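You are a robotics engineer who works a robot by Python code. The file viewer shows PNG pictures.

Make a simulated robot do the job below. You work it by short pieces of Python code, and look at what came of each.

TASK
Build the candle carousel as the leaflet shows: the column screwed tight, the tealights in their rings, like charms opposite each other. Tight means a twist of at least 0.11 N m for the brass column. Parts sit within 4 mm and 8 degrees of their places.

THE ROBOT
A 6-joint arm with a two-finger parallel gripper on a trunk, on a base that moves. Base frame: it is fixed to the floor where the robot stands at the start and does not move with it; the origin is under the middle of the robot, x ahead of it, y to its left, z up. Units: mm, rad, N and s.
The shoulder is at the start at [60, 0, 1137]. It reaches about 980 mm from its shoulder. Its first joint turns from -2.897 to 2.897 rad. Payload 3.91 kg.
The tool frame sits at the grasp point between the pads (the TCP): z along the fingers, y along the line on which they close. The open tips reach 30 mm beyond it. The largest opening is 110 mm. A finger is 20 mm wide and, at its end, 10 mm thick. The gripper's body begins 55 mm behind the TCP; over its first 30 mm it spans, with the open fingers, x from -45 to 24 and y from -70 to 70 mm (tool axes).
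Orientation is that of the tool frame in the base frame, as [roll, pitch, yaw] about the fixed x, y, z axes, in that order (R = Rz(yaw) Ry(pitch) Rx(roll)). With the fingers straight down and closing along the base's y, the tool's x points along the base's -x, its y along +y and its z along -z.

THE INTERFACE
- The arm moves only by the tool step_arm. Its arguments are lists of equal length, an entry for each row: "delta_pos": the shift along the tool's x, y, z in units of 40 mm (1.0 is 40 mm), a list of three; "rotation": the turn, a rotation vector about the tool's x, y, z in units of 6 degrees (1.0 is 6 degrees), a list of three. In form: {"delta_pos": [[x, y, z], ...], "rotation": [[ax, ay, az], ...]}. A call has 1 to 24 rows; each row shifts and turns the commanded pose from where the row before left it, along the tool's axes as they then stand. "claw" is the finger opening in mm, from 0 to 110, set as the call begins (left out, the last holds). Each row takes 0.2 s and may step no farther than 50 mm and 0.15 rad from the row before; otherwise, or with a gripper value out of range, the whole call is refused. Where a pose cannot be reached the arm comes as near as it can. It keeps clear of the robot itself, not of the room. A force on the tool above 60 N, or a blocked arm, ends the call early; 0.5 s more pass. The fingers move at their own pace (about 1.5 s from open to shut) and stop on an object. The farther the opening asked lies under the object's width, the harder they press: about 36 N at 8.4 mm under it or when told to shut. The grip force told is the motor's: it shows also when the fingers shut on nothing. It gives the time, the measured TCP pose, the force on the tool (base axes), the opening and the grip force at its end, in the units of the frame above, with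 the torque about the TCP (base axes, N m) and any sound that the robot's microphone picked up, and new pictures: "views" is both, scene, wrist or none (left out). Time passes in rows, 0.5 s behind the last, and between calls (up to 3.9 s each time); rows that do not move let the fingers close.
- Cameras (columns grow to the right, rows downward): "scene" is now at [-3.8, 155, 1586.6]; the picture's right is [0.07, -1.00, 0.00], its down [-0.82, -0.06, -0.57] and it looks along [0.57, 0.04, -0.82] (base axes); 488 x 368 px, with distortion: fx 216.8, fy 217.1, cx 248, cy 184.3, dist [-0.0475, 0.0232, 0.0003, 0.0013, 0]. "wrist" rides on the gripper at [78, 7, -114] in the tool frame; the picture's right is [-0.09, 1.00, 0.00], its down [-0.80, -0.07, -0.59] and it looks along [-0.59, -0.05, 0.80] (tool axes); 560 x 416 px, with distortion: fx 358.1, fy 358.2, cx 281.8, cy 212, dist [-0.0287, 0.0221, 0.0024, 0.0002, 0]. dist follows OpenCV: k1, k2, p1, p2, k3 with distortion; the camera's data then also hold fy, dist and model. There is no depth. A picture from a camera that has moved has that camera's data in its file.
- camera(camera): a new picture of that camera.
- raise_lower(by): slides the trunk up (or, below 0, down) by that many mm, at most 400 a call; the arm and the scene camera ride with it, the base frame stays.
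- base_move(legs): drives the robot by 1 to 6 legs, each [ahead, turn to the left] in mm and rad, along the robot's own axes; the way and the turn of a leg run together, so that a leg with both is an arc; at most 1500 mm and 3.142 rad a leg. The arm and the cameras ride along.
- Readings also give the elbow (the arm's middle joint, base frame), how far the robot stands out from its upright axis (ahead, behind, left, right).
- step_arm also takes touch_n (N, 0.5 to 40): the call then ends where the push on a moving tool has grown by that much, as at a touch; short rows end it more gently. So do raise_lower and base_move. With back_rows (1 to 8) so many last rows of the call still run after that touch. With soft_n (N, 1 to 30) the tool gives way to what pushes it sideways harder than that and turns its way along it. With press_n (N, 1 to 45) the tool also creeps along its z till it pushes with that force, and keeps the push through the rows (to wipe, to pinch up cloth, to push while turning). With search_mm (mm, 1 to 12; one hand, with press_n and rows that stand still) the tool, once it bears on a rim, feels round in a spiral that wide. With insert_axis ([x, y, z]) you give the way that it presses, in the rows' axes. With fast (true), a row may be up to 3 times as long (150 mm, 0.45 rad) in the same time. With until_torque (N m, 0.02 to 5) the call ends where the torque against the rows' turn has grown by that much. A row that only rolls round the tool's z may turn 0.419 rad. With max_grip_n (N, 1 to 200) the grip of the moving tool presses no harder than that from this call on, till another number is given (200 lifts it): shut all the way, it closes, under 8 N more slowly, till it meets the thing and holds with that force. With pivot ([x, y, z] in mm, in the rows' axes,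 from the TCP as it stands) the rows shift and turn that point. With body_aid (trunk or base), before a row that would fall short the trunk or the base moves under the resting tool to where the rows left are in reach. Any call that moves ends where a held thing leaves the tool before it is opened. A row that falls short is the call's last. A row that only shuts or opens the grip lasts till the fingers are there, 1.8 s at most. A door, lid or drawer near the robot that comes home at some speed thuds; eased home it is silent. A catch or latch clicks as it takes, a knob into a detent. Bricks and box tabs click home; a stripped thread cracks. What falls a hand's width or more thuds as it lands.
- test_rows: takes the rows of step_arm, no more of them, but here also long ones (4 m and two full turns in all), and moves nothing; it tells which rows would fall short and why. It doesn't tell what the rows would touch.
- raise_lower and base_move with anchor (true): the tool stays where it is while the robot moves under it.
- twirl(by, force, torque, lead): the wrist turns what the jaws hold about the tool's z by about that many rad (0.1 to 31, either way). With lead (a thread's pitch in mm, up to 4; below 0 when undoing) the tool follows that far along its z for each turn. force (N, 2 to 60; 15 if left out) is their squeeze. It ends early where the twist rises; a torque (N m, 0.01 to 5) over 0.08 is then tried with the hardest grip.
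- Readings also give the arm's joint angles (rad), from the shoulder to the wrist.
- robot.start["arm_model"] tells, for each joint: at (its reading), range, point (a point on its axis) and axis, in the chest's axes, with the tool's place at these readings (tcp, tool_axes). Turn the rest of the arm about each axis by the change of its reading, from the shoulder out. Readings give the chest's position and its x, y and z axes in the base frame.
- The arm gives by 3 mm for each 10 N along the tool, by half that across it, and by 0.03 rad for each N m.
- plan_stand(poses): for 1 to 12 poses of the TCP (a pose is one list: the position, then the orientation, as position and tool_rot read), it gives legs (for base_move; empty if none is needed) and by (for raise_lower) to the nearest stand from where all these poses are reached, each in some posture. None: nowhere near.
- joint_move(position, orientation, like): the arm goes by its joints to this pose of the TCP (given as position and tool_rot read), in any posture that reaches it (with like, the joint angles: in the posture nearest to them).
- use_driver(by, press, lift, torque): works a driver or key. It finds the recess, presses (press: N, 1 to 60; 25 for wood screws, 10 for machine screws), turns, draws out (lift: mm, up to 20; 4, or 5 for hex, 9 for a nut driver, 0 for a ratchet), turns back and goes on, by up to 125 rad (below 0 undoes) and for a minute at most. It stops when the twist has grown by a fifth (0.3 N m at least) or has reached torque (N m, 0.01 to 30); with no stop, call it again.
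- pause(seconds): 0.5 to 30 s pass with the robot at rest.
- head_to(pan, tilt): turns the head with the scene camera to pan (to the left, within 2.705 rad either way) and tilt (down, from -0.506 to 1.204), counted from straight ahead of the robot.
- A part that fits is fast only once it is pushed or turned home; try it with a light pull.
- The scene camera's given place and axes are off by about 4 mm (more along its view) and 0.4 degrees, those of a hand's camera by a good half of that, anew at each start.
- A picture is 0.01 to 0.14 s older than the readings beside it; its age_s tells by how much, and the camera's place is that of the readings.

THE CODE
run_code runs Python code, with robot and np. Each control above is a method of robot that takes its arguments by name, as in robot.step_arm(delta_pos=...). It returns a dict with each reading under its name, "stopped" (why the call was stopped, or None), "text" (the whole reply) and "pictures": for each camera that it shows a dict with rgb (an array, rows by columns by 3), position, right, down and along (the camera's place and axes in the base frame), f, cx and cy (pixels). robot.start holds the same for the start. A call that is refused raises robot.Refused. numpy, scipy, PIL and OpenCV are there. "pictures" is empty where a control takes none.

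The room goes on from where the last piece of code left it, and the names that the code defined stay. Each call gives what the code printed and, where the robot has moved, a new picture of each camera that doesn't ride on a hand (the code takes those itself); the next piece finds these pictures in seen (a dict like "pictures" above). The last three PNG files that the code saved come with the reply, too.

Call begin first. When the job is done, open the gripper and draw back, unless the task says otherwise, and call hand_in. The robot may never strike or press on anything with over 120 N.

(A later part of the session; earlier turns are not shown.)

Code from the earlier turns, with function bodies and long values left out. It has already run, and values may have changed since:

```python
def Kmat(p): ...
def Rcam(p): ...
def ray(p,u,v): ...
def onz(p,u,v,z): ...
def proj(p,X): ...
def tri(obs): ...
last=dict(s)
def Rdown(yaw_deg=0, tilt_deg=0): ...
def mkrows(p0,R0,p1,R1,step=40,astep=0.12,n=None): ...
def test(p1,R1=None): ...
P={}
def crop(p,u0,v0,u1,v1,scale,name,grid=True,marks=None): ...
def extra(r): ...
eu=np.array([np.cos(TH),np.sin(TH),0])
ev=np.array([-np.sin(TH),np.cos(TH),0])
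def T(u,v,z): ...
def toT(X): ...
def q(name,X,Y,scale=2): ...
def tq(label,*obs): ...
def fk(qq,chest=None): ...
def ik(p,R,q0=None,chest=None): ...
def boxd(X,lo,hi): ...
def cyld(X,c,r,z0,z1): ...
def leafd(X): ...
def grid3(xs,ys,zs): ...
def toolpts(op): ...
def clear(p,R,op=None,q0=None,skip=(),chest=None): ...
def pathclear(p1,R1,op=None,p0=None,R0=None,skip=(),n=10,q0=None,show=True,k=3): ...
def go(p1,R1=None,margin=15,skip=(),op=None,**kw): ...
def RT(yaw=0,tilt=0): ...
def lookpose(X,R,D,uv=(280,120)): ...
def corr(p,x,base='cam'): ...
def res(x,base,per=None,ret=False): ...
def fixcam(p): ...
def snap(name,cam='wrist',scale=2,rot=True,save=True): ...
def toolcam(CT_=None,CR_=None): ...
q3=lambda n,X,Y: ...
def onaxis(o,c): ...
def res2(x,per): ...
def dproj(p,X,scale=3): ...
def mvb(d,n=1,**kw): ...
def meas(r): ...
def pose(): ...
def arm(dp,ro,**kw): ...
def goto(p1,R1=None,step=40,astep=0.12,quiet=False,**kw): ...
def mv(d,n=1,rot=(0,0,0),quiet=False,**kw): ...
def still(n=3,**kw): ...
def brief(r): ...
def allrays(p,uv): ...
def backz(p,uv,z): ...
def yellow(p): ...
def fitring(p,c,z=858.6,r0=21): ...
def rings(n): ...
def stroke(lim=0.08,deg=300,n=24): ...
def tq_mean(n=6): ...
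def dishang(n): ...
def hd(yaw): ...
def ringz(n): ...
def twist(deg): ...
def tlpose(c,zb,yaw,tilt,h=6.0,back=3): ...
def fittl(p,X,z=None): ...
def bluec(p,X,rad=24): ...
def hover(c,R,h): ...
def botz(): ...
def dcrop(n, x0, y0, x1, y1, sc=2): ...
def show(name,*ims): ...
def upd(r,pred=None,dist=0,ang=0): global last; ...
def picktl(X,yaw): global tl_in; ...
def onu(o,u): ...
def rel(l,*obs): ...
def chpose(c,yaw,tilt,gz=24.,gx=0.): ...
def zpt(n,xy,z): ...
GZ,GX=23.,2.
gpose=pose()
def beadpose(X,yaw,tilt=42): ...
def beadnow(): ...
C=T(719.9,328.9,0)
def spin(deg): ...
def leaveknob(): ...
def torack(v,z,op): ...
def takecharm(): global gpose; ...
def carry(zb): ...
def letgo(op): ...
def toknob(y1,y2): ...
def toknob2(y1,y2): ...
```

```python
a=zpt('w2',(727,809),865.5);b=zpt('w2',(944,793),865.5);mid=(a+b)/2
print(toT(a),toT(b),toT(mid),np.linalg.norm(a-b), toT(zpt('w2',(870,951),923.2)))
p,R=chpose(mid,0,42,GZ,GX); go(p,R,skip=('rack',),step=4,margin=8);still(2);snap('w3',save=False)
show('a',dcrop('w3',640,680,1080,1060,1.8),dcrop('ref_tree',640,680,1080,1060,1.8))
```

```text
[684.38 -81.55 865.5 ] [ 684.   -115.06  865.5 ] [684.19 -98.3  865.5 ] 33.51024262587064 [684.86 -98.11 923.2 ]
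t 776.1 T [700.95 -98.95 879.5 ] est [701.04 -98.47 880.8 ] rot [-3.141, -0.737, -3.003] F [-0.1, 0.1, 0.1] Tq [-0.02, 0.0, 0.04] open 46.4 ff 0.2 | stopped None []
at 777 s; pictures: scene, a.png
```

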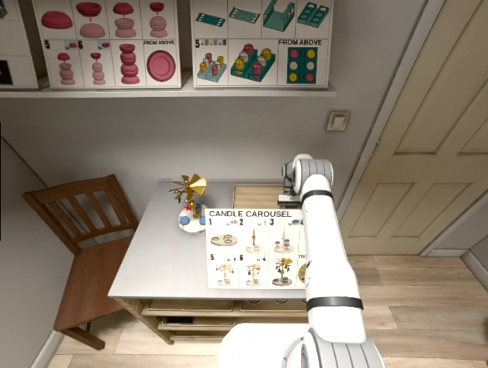

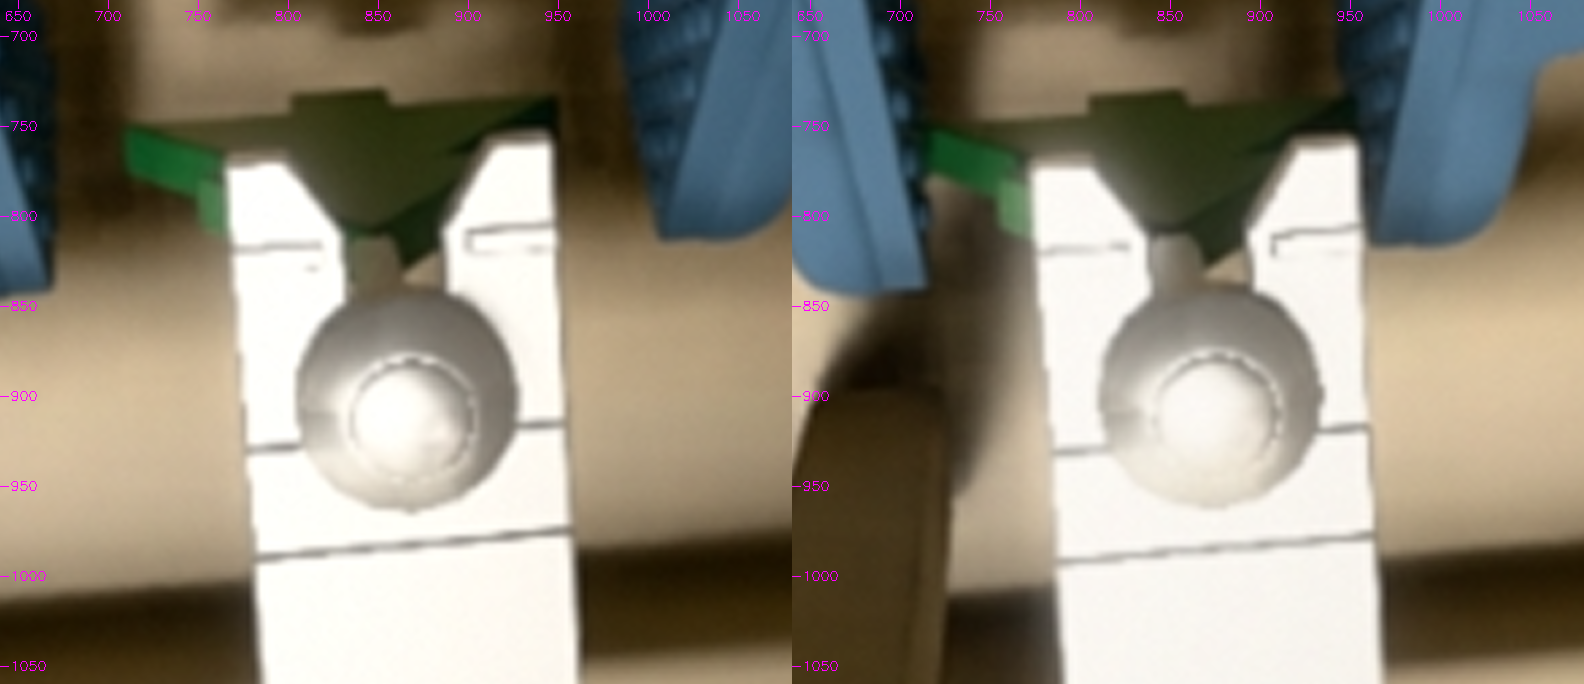

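```python
mvb(0.5*ev,2);still(2);takecharm()
show('a',dcrop('w4',640,680,1080,1060,1.8),dcrop('w5',640,680,1080,1060,1.8))
```

```text
t 777.2 T [702.14 -96.29 881.  ] est [701.29 -97.59 880.85] rot [-3.141, -0.737, -3.003] F [-0.3, -0.3, -0.2] Tq [0.04, -0.01, 0.01] open 46.4 ff 0.0 | stopped None []
t 781.3 T [702.05 -96.18 881.1 ] est [701.29 -97.59 880.85] rot [-3.141, -0.734, -3.003] F [-0.3, -0.2, 0.5] Tq [-0.01, 0.01, 0.0] open 33.4 ff 7.2 | stopped None ['mean force: [0.03, -0.03, -0.06]']
t 782.2 T [701.81 -98.57 885.3 ] est [701.4  -97.79 885.34] rot [-3.141, -0.734, -3.003] F [-0.3, -0.5, -1.2] Tq [0.01, -0.01, 0.01] open 33.4 ff 7.0 | stopped None []
at 783 s; pictures: scene, a.png
```

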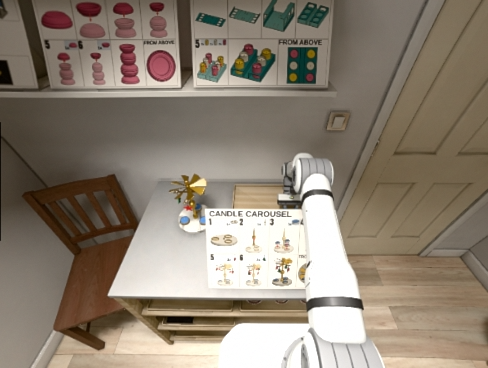

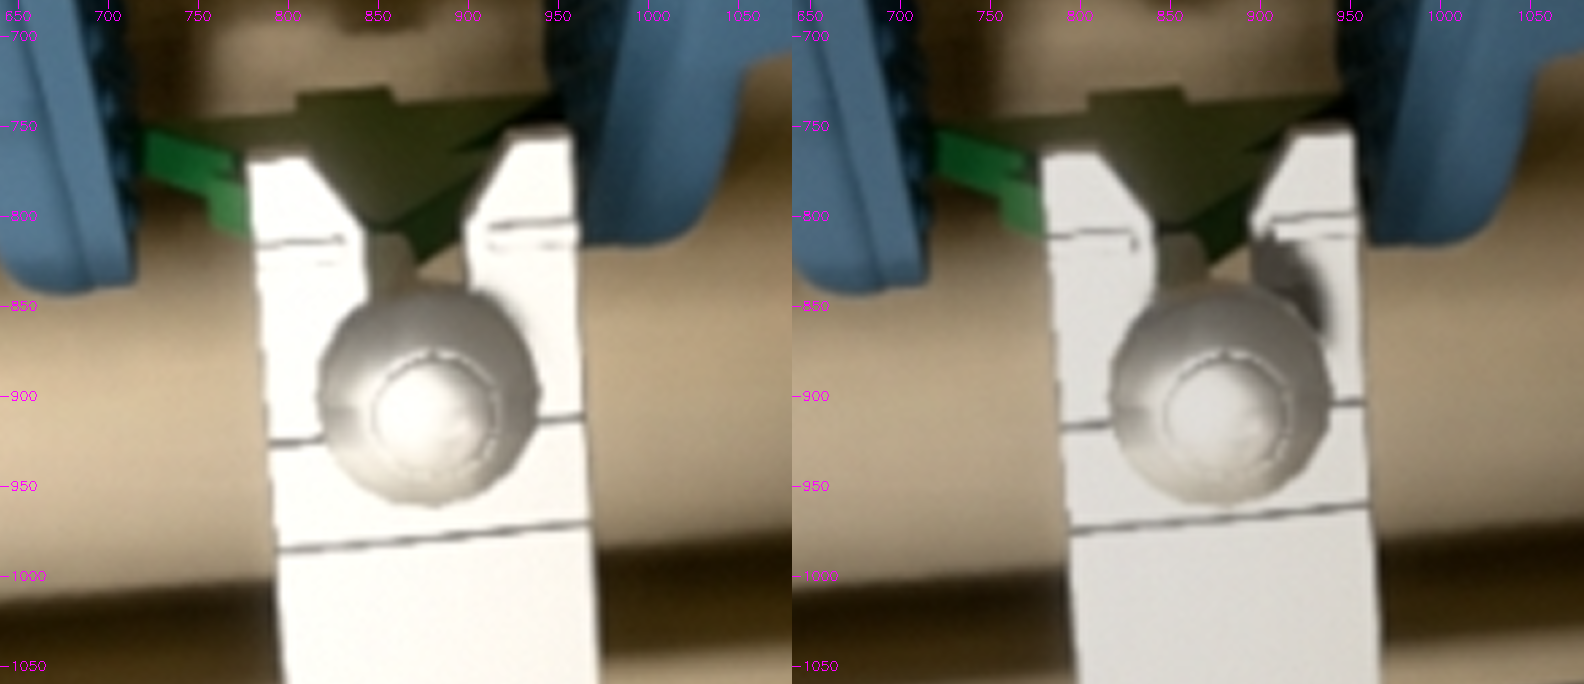

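```python
P['ref2']=P['w4'];P['ref2up']=P['w5']
bead_in=gpose[1].T@(zpt('w4',(878,899),923.2)-gpose[0]);print(bead_in)
carry(1029.5);print(beadnow())
```

```text
[ 40.31  -0.29 -20.66]
t 784.6 T [721.37 -96.   885.6 ] est [721.39 -97.44 885.39] rot [-3.141, -0.734, -3.003] F [0.8, -0.9, 0.9] Tq [0.04, -0.03, 0.0] open 33.4 ff 7.1 | stopped None []
t 793.9 T [721.03 235.15 986.3 ] est [720.46 235.57 986.89] rot [3.136, -0.735, 1.723] F [-0.2, 0.3, 0.1] Tq [-0.02, 0.02, -0.01] open 33.4 ff 6.4 | stopped None []
[ 720.1   251.47 1029.05]
at 794 s; pictures: scene, w7.png
```

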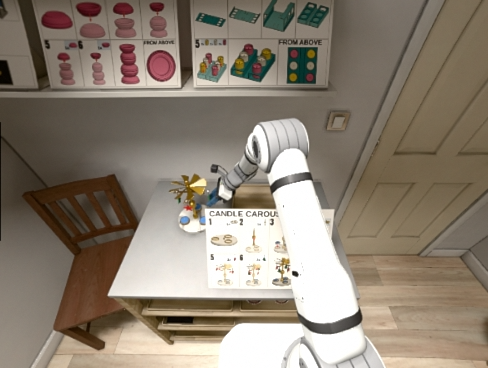

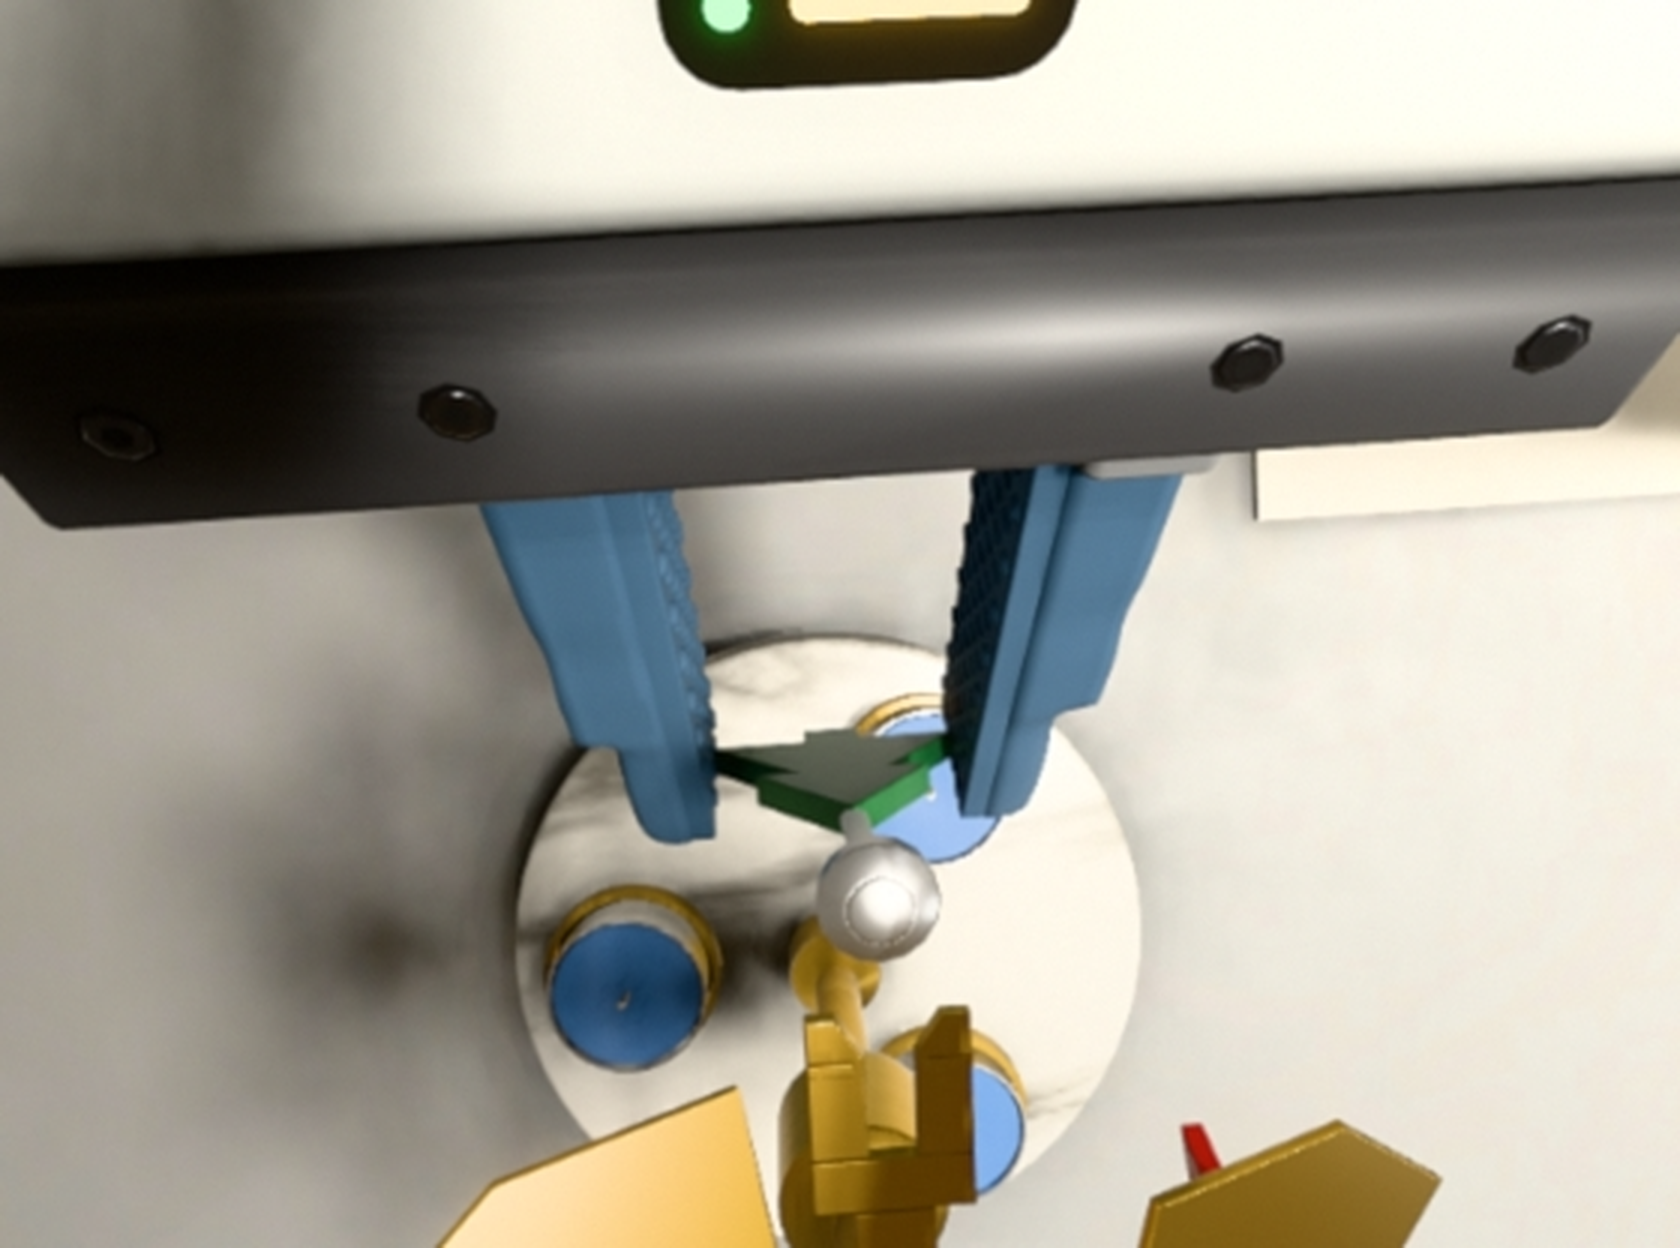

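```python
mvb(12.5*ev-0.5*eu,5);still(2);snap('x1',save=False)
show('a',dcrop('x1',660,700,1080,1160,1.8),dcrop('ref2up',660,700,1080,1160,1.8))
print(beadnow())
```

```text
t 795.7 T [718.73 247.4  988.  ] est [719.74 247.78 987.01] rot [3.136, -0.735, 1.723] F [-0.7, 0.3, -0.6] Tq [0.04, -0.02, -0.02] open 33.4 ff 6.7 | stopped None []
[ 719.26  263.85 1029.36]
at 796 s; pictures: scene, a.png
```

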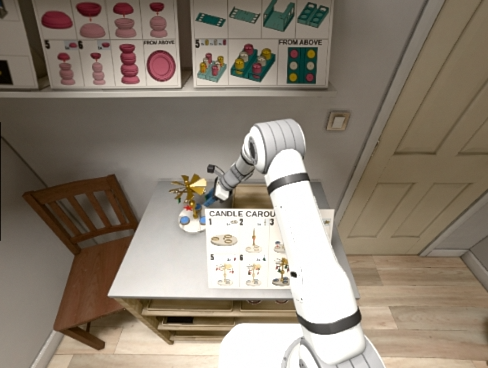

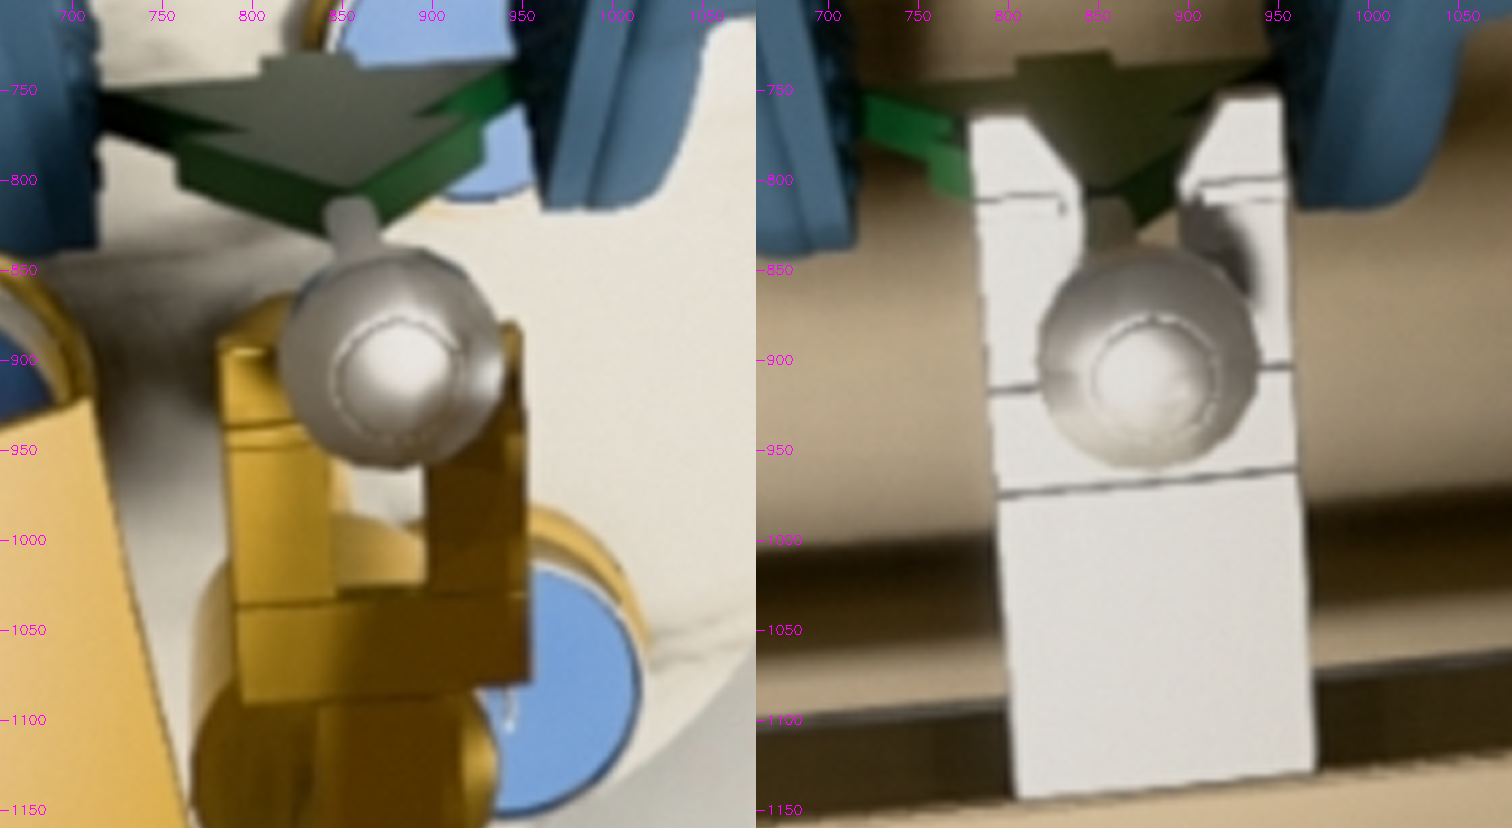

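```python
mvb(0.5*eu,1);mvb(9*ev+[0,0,-1.8],5);still(2);snap('x2',save=False)
show('a',dcrop('x2',660,700,1080,1160,1.8),dcrop('ref2up',660,700,1080,1160,1.8))
print(beadnow())
```

```text
t 796.8 T [720.02 247.22 985.9 ] est [720.19 247.66 986.77] rot [3.136, -0.735, 1.723] F [0.0, -0.1, 0.2] Tq [0.0, 0.01, 0.0] open 33.4 ff 6.7 | stopped None []
t 798.1 T [720.44 255.84 984.7 ] est [720.24 256.5  984.92] rot [3.136, -0.735, 1.723] F [0.5, 0.0, -0.3] Tq [0.0, 0.0, 0.01] open 33.4 ff 7.2 | stopped None []
[ 719.73  272.56 1027.27]
at 799 s; pictures: scene, a.png
```

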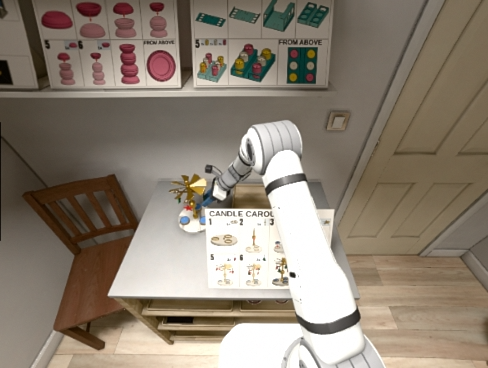

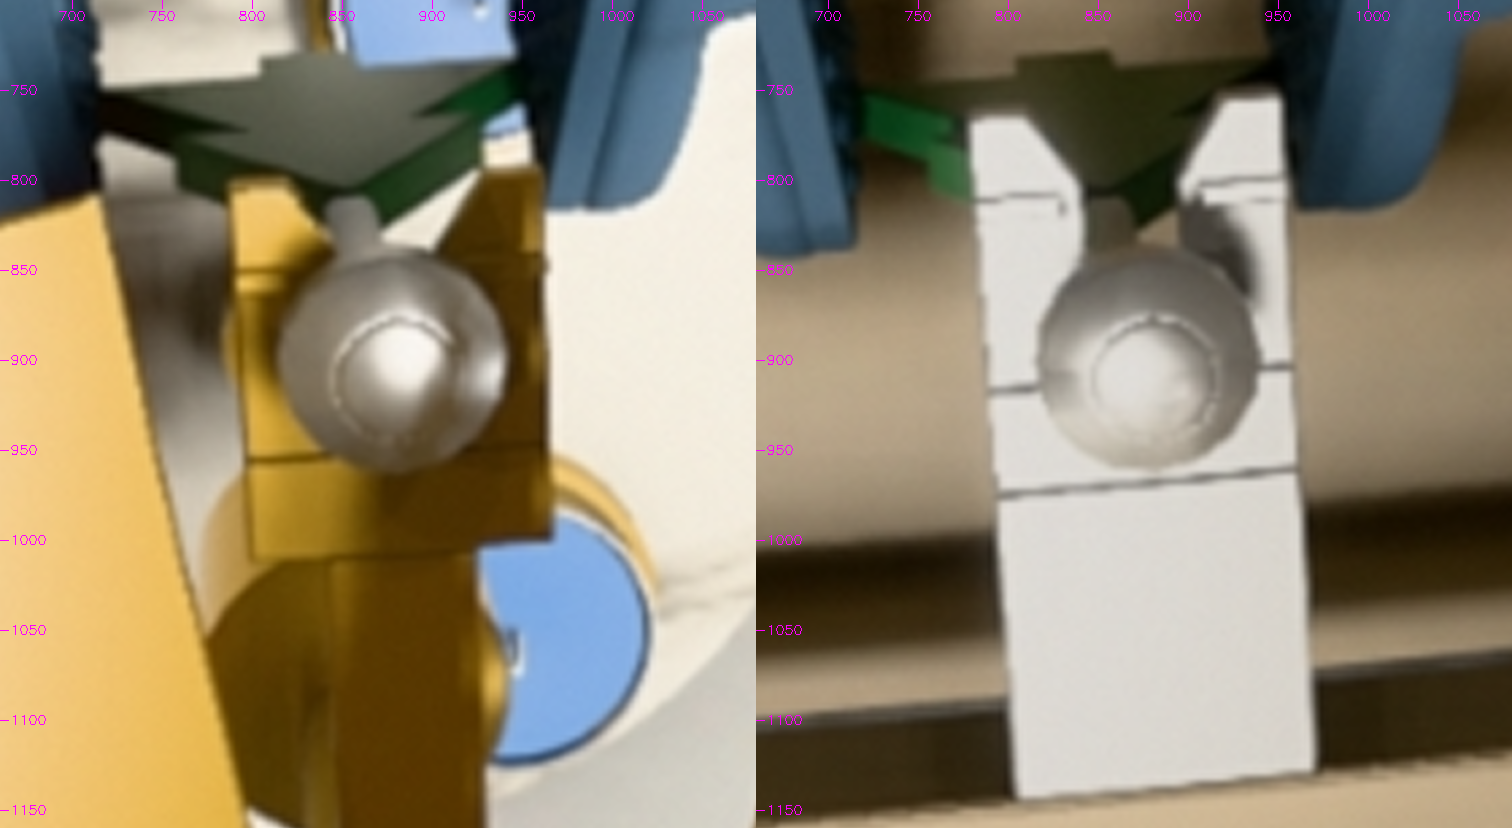

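```python
mvb(4.4*ev-0.3*eu,3);mvb((0,0,-3.2),3);still(2);snap('x3',save=False)
show('a',dcrop('x3',660,700,1080,1160,1.8),dcrop('ref2',660,700,1080,1160,1.8))
print(beadnow())
```

```text
t 799.5 T [720.31 261.32 985.1 ] est [720.01 260.98 984.95] rot [3.136, -0.735, 1.723] F [0.5, -0.1, -0.3] Tq [0.0, -0.03, -0.03] open 33.4 ff 6.6 | stopped None []
t 800.3 T [718.21 262.22 981.5 ] est [719.68 261.21 981.71] rot [3.136, -0.735, 1.723] F [-0.2, 1.4, -0.3] Tq [0.01, -0.02, 0.01] open 33.4 ff 7.0 | stopped None []
[ 719.15  277.26 1024.06]
at 801 s; pictures: scene, a.png
```

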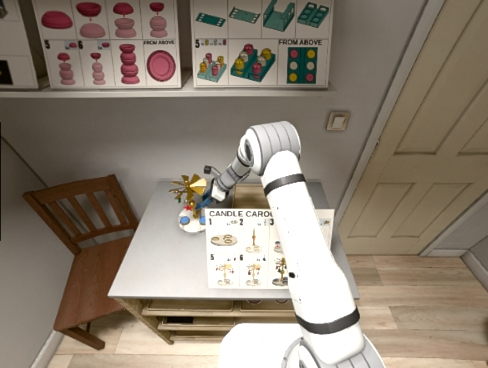

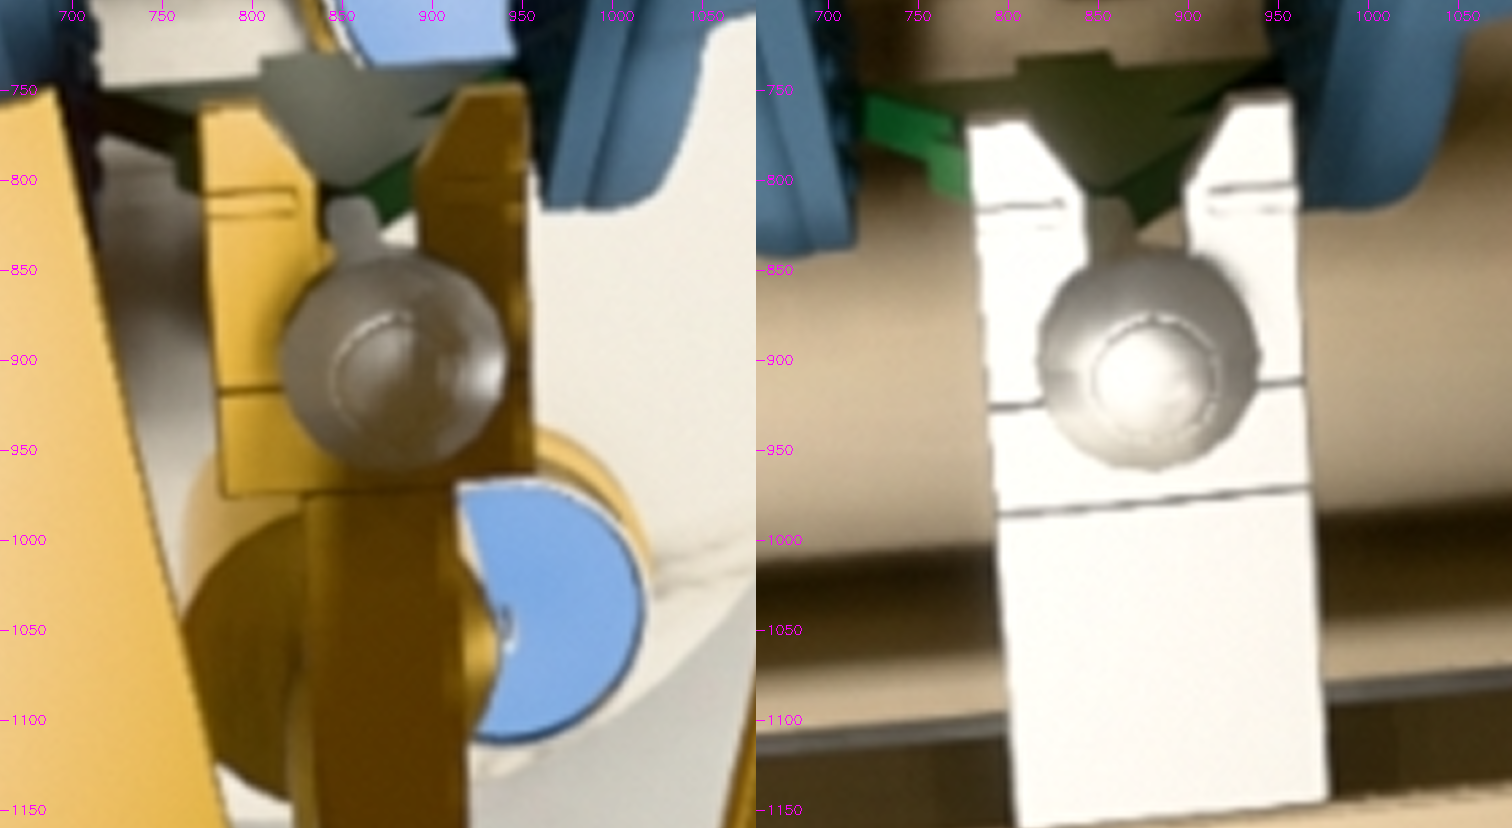

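```python
mvb(0.45*eu-0.35*ev,2);mvb((0,0,-1.2),2);still(2);snap('x4',save=False)
show('a',dcrop('x4',660,700,1080,1160,1.8),dcrop('ref2',660,700,1080,1160,1.8))
print(beadnow())
```

```text
t 801.3 T [718.21 262.22 981.6 ] est [719.78 261.1  981.69] rot [3.136, -0.735, 1.723] F [-0.2, 0.5, 0.3] Tq [0.0, 0.0, 0.03] open 33.4 ff 6.6 | stopped None []
t 801.9 T [719.34 261.65 982.4 ] est [719.7  261.2  980.83] rot [3.136, -0.735, 1.723] F [0.4, -0.3, -0.5] Tq [0.0, 0.0, -0.04] open 33.4 ff 7.0 | stopped None []
[ 719.16  277.25 1023.18]
at 802 s; pictures: scene, a.png
```

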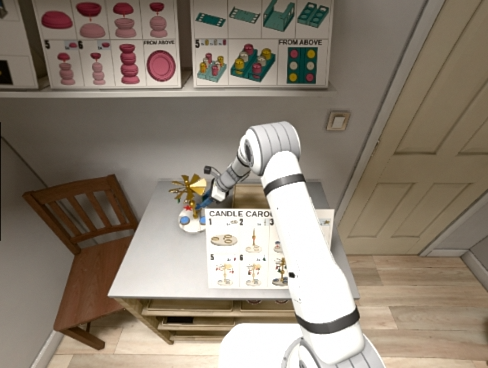

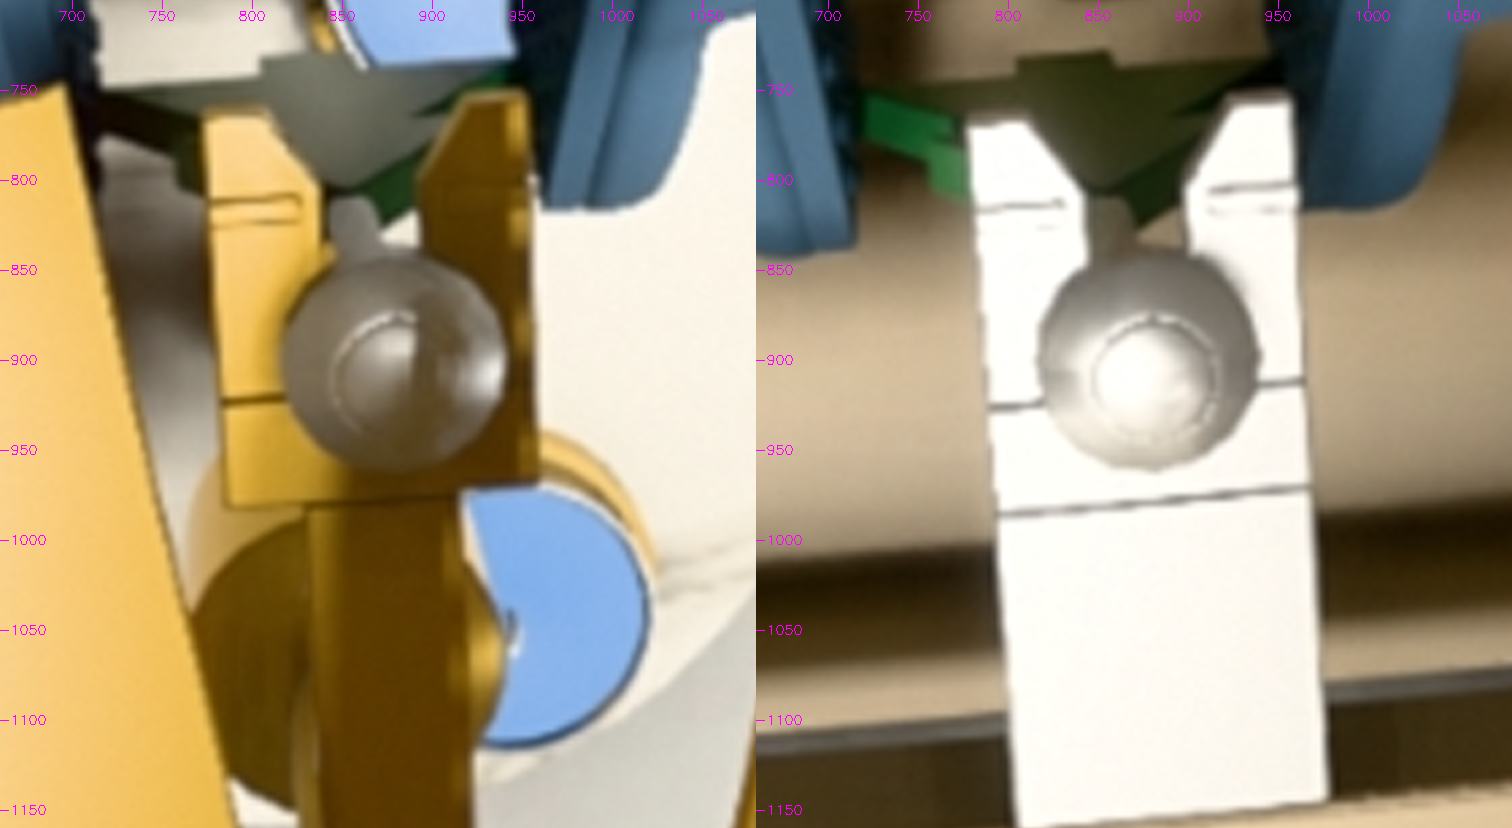

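```python
letgo(44)
```

```text
t 804.2 T [719.84 261.58 981.9 ] est [719.73 261.27 981.02] rot [-3.135, -0.734, 1.713] F [-0.2, -0.1, -0.5] Tq [0.01, -0.02, 0.01] open 44.3 ff 0.1 | stopped None ['mean force: [0.03, -0.07, -0.05]']
t 807.5 T [720.57 215.62 989.5 ] est [719.88 216.15 989.11] rot [-3.135, -0.734, 1.713] F [-0.3, 0.8, -0.6] Tq [-0.01, -0.02, -0.03] open 44.3 ff 0.0 | stopped None []
at 809 s; pictures: scene, x6.png, a.png
```

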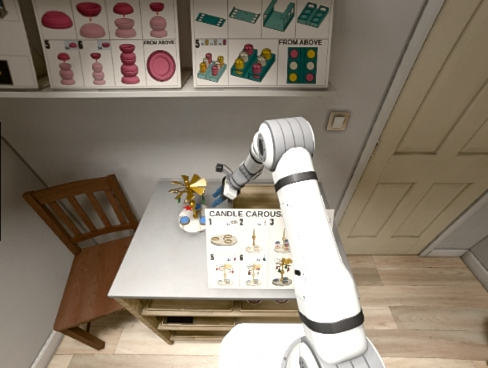

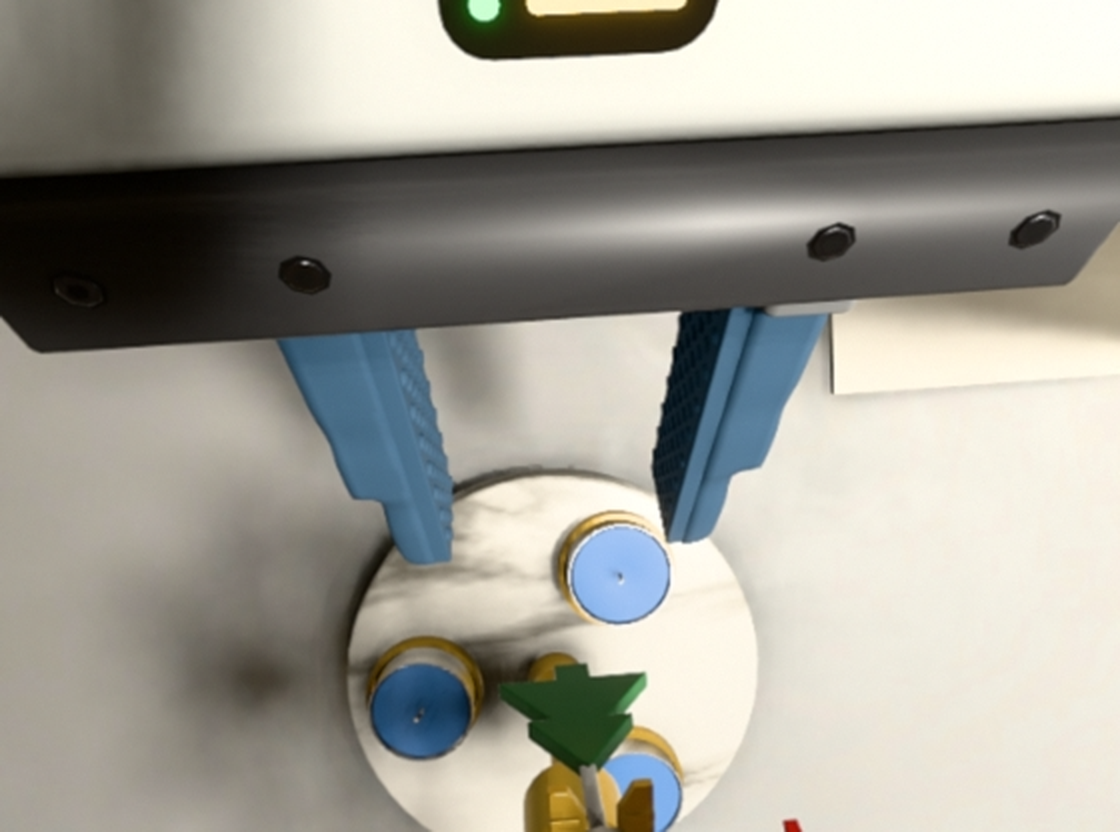

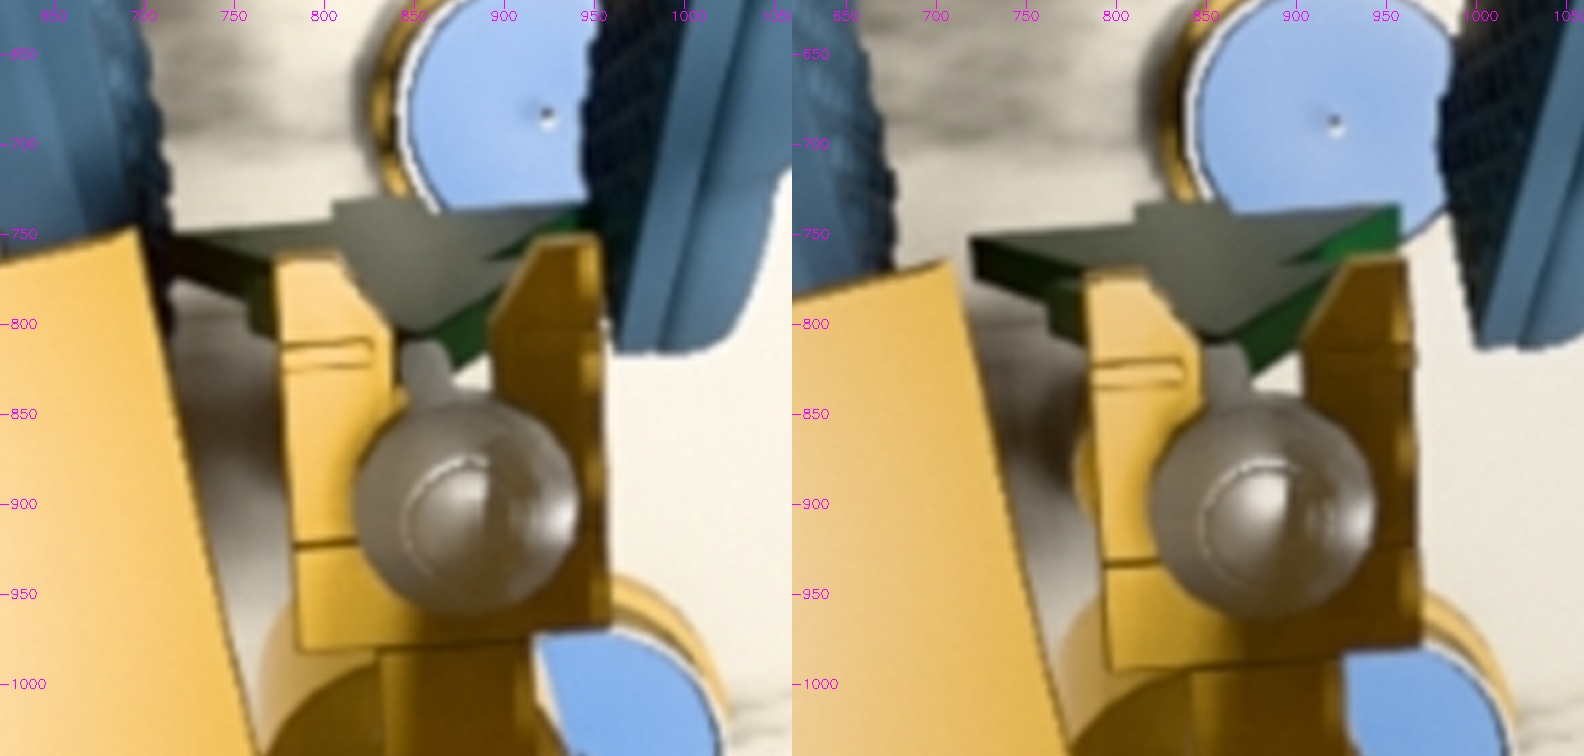

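```python
go(T(720,170,1080),RT(-90,-30),margin=8,quiet=True);go(T(716,200,1132),RT(-90,0),claw=36,quiet=True);still(2)
toknob2(-90,0)
print(list(P.keys()))
```

```text
t 814.9 T [ 720.13  329.62 1129.2 ] est [ 719.98  329.16 1129.72] rot [3.138, 0.003, 1.71] F [-0.6, -0.5, 1.1] Tq [-0.01, 0.02, -0.02] open 35.8 ff 0.0 | stopped None []
t 818.1 T [ 720.26  329.1  1098.6 ] est [ 719.97  328.94 1098.12] rot [-3.137, 0.0, 1.709] F [-0.8, -0.3, -0.2] Tq [0.03, 0.02, 0.0] open 35.8 ff 0.1 | stopped None []
t 822.6 T [ 720.1   328.72 1098.1 ] est [ 720.    328.81 1098.05] rot [3.137, -0.005, -3.0] F [0.2, 0.9, 0.7] Tq [-0.02, -0.01, 0.0] open 35.8 ff 0.0 | stopped None []
['l1', 'l2', 'l3', 'l4', 'l5', 'l6', 'h1', 'h2', 'h3', 'sh1', 't1', 't2', 'h4', 'c0', 'c1', 'c2', 'c3', 'c4', 'c5', 'c6', 'c7', 'r1.3', 'r2.6', 'r-2.6', 'r-1.3', 'd1', 'd2', 'd3', 'd4', 'k1', 'k2', 'k3', 'k4', 'k5', 'k6', 'k7', 's1', 's2', 's3', 's4', 's5', 's6', 's7', 's8', 'n1', 'n2', 'n3', 'n4', 'a1', 'a2', 'a3', 'a4', 'a5', 'a6', 'a7', 'b1', 'b2', 'b3', 'b4', 'b5', 'b6', 'f1', 'f2', 'f3', 'g1', 'g2', 'g3', 'r1', 'r2', 'r3', 'r4', 'r5', 'r6', 'r7', 'r8', 'r9', 'v1', 'v2', 'v3', 'v4', 'w1', 'w2', 'w3', 'w4', 'w5', 'w6', 'w7', 'x1', 'x2', 'x3', 'x4', 'x5', 'x6', 'ref_star', 'ref_tree', 'ref_tree_up', 'w7b', 'ref2', 'ref2up']
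at 823 s; pictures: scene, a.png
```

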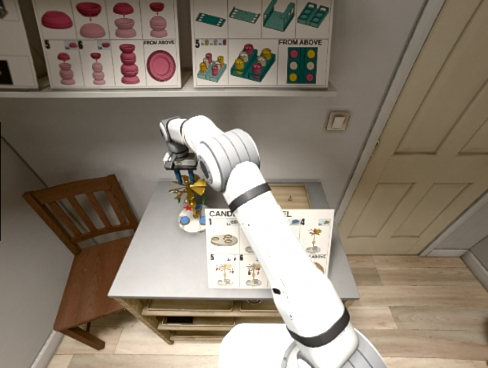

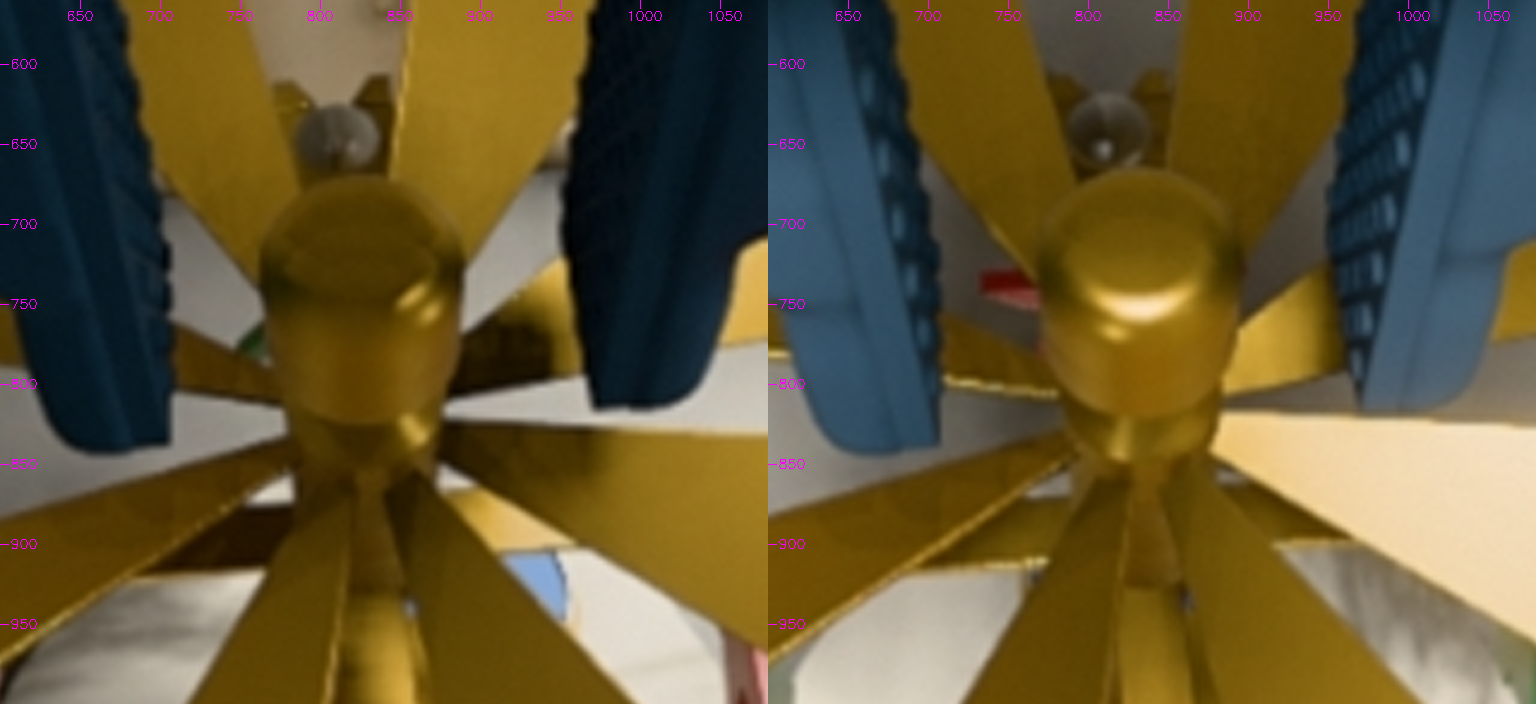

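```python
mvb(0.7*eu+0.2*ev,2);still(2);spin(90)
```

```text
t 823.5 T [ 720.1   328.72 1098.2 ] est [ 720.49  328.91 1098.1 ] rot [3.137, -0.005, -3.002] F [-0.3, 0.2, 0.8] Tq [-0.01, 0.03, 0.02] open 35.8 ff 0.1 | stopped None []
t 827.4 T [ 719.45  328.4  1098.1 ] est [ 720.2   328.77 1098.1 ] rot [3.138, -0.005, -3.002] F [0.2, 0.4, 0.2] Tq [0.02, 0.02, 0.0] open 16.9 ff 8.5 | stopped None ['mean force: [0.15, 0.04, 0.4]']
[-0.5, 0.0, 0.8] [-0.01, -0.01, -0.02] None []
[0.4, -0.3, 0.1] [-0.03, -0.01, 0.03] None []
at 839 s; pictures: scene, r4.png
```

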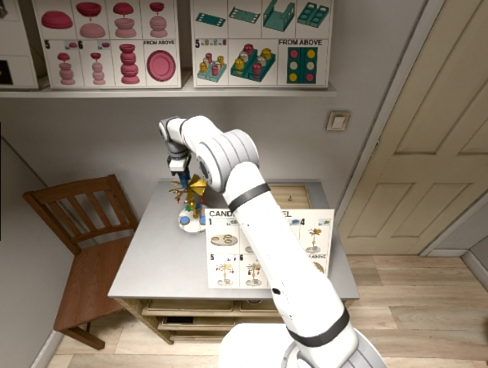

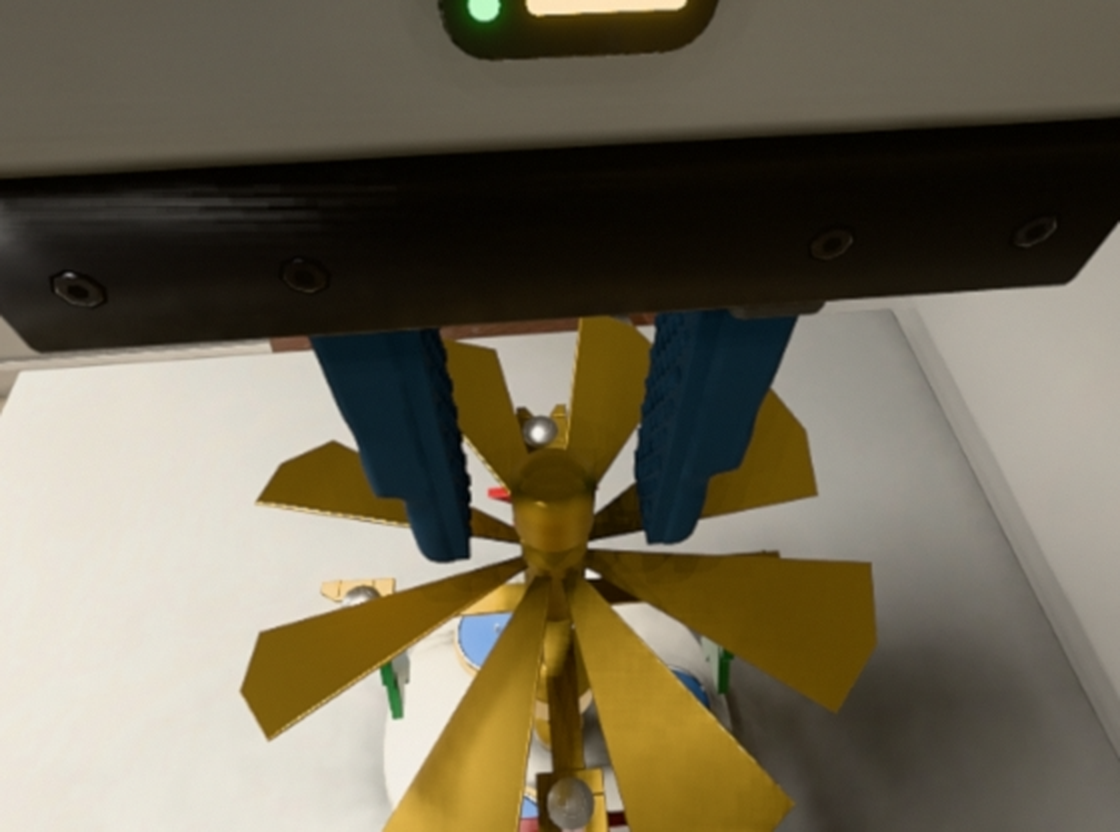

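```python
mv((0,0,-33),6,quiet=True);still(2);snap('z0',scale=3)
p,R=pose();go(T(715,190,1130),R,margin=8,step=25,quiet=True,claw=100)
go(T(730,100,1080),RT(80,20),quiet=True)
go(T(735,190,1040),RT(95,55));still(2);upd(robot.pause(seconds=2));snap('z1',scale=3)
```

```text
t 845.3 T [ 734.82  189.45 1040.2 ] est [ 734.94  189.81 1040.07] rot [-3.136, 0.962, -1.336] F [-0.1, 0.5, -0.3] Tq [-0.01, 0.03, -0.03] open 99.8 ff 0.0 | stopped None []
at 848 s; pictures: scene, z0.png, z1.png
```

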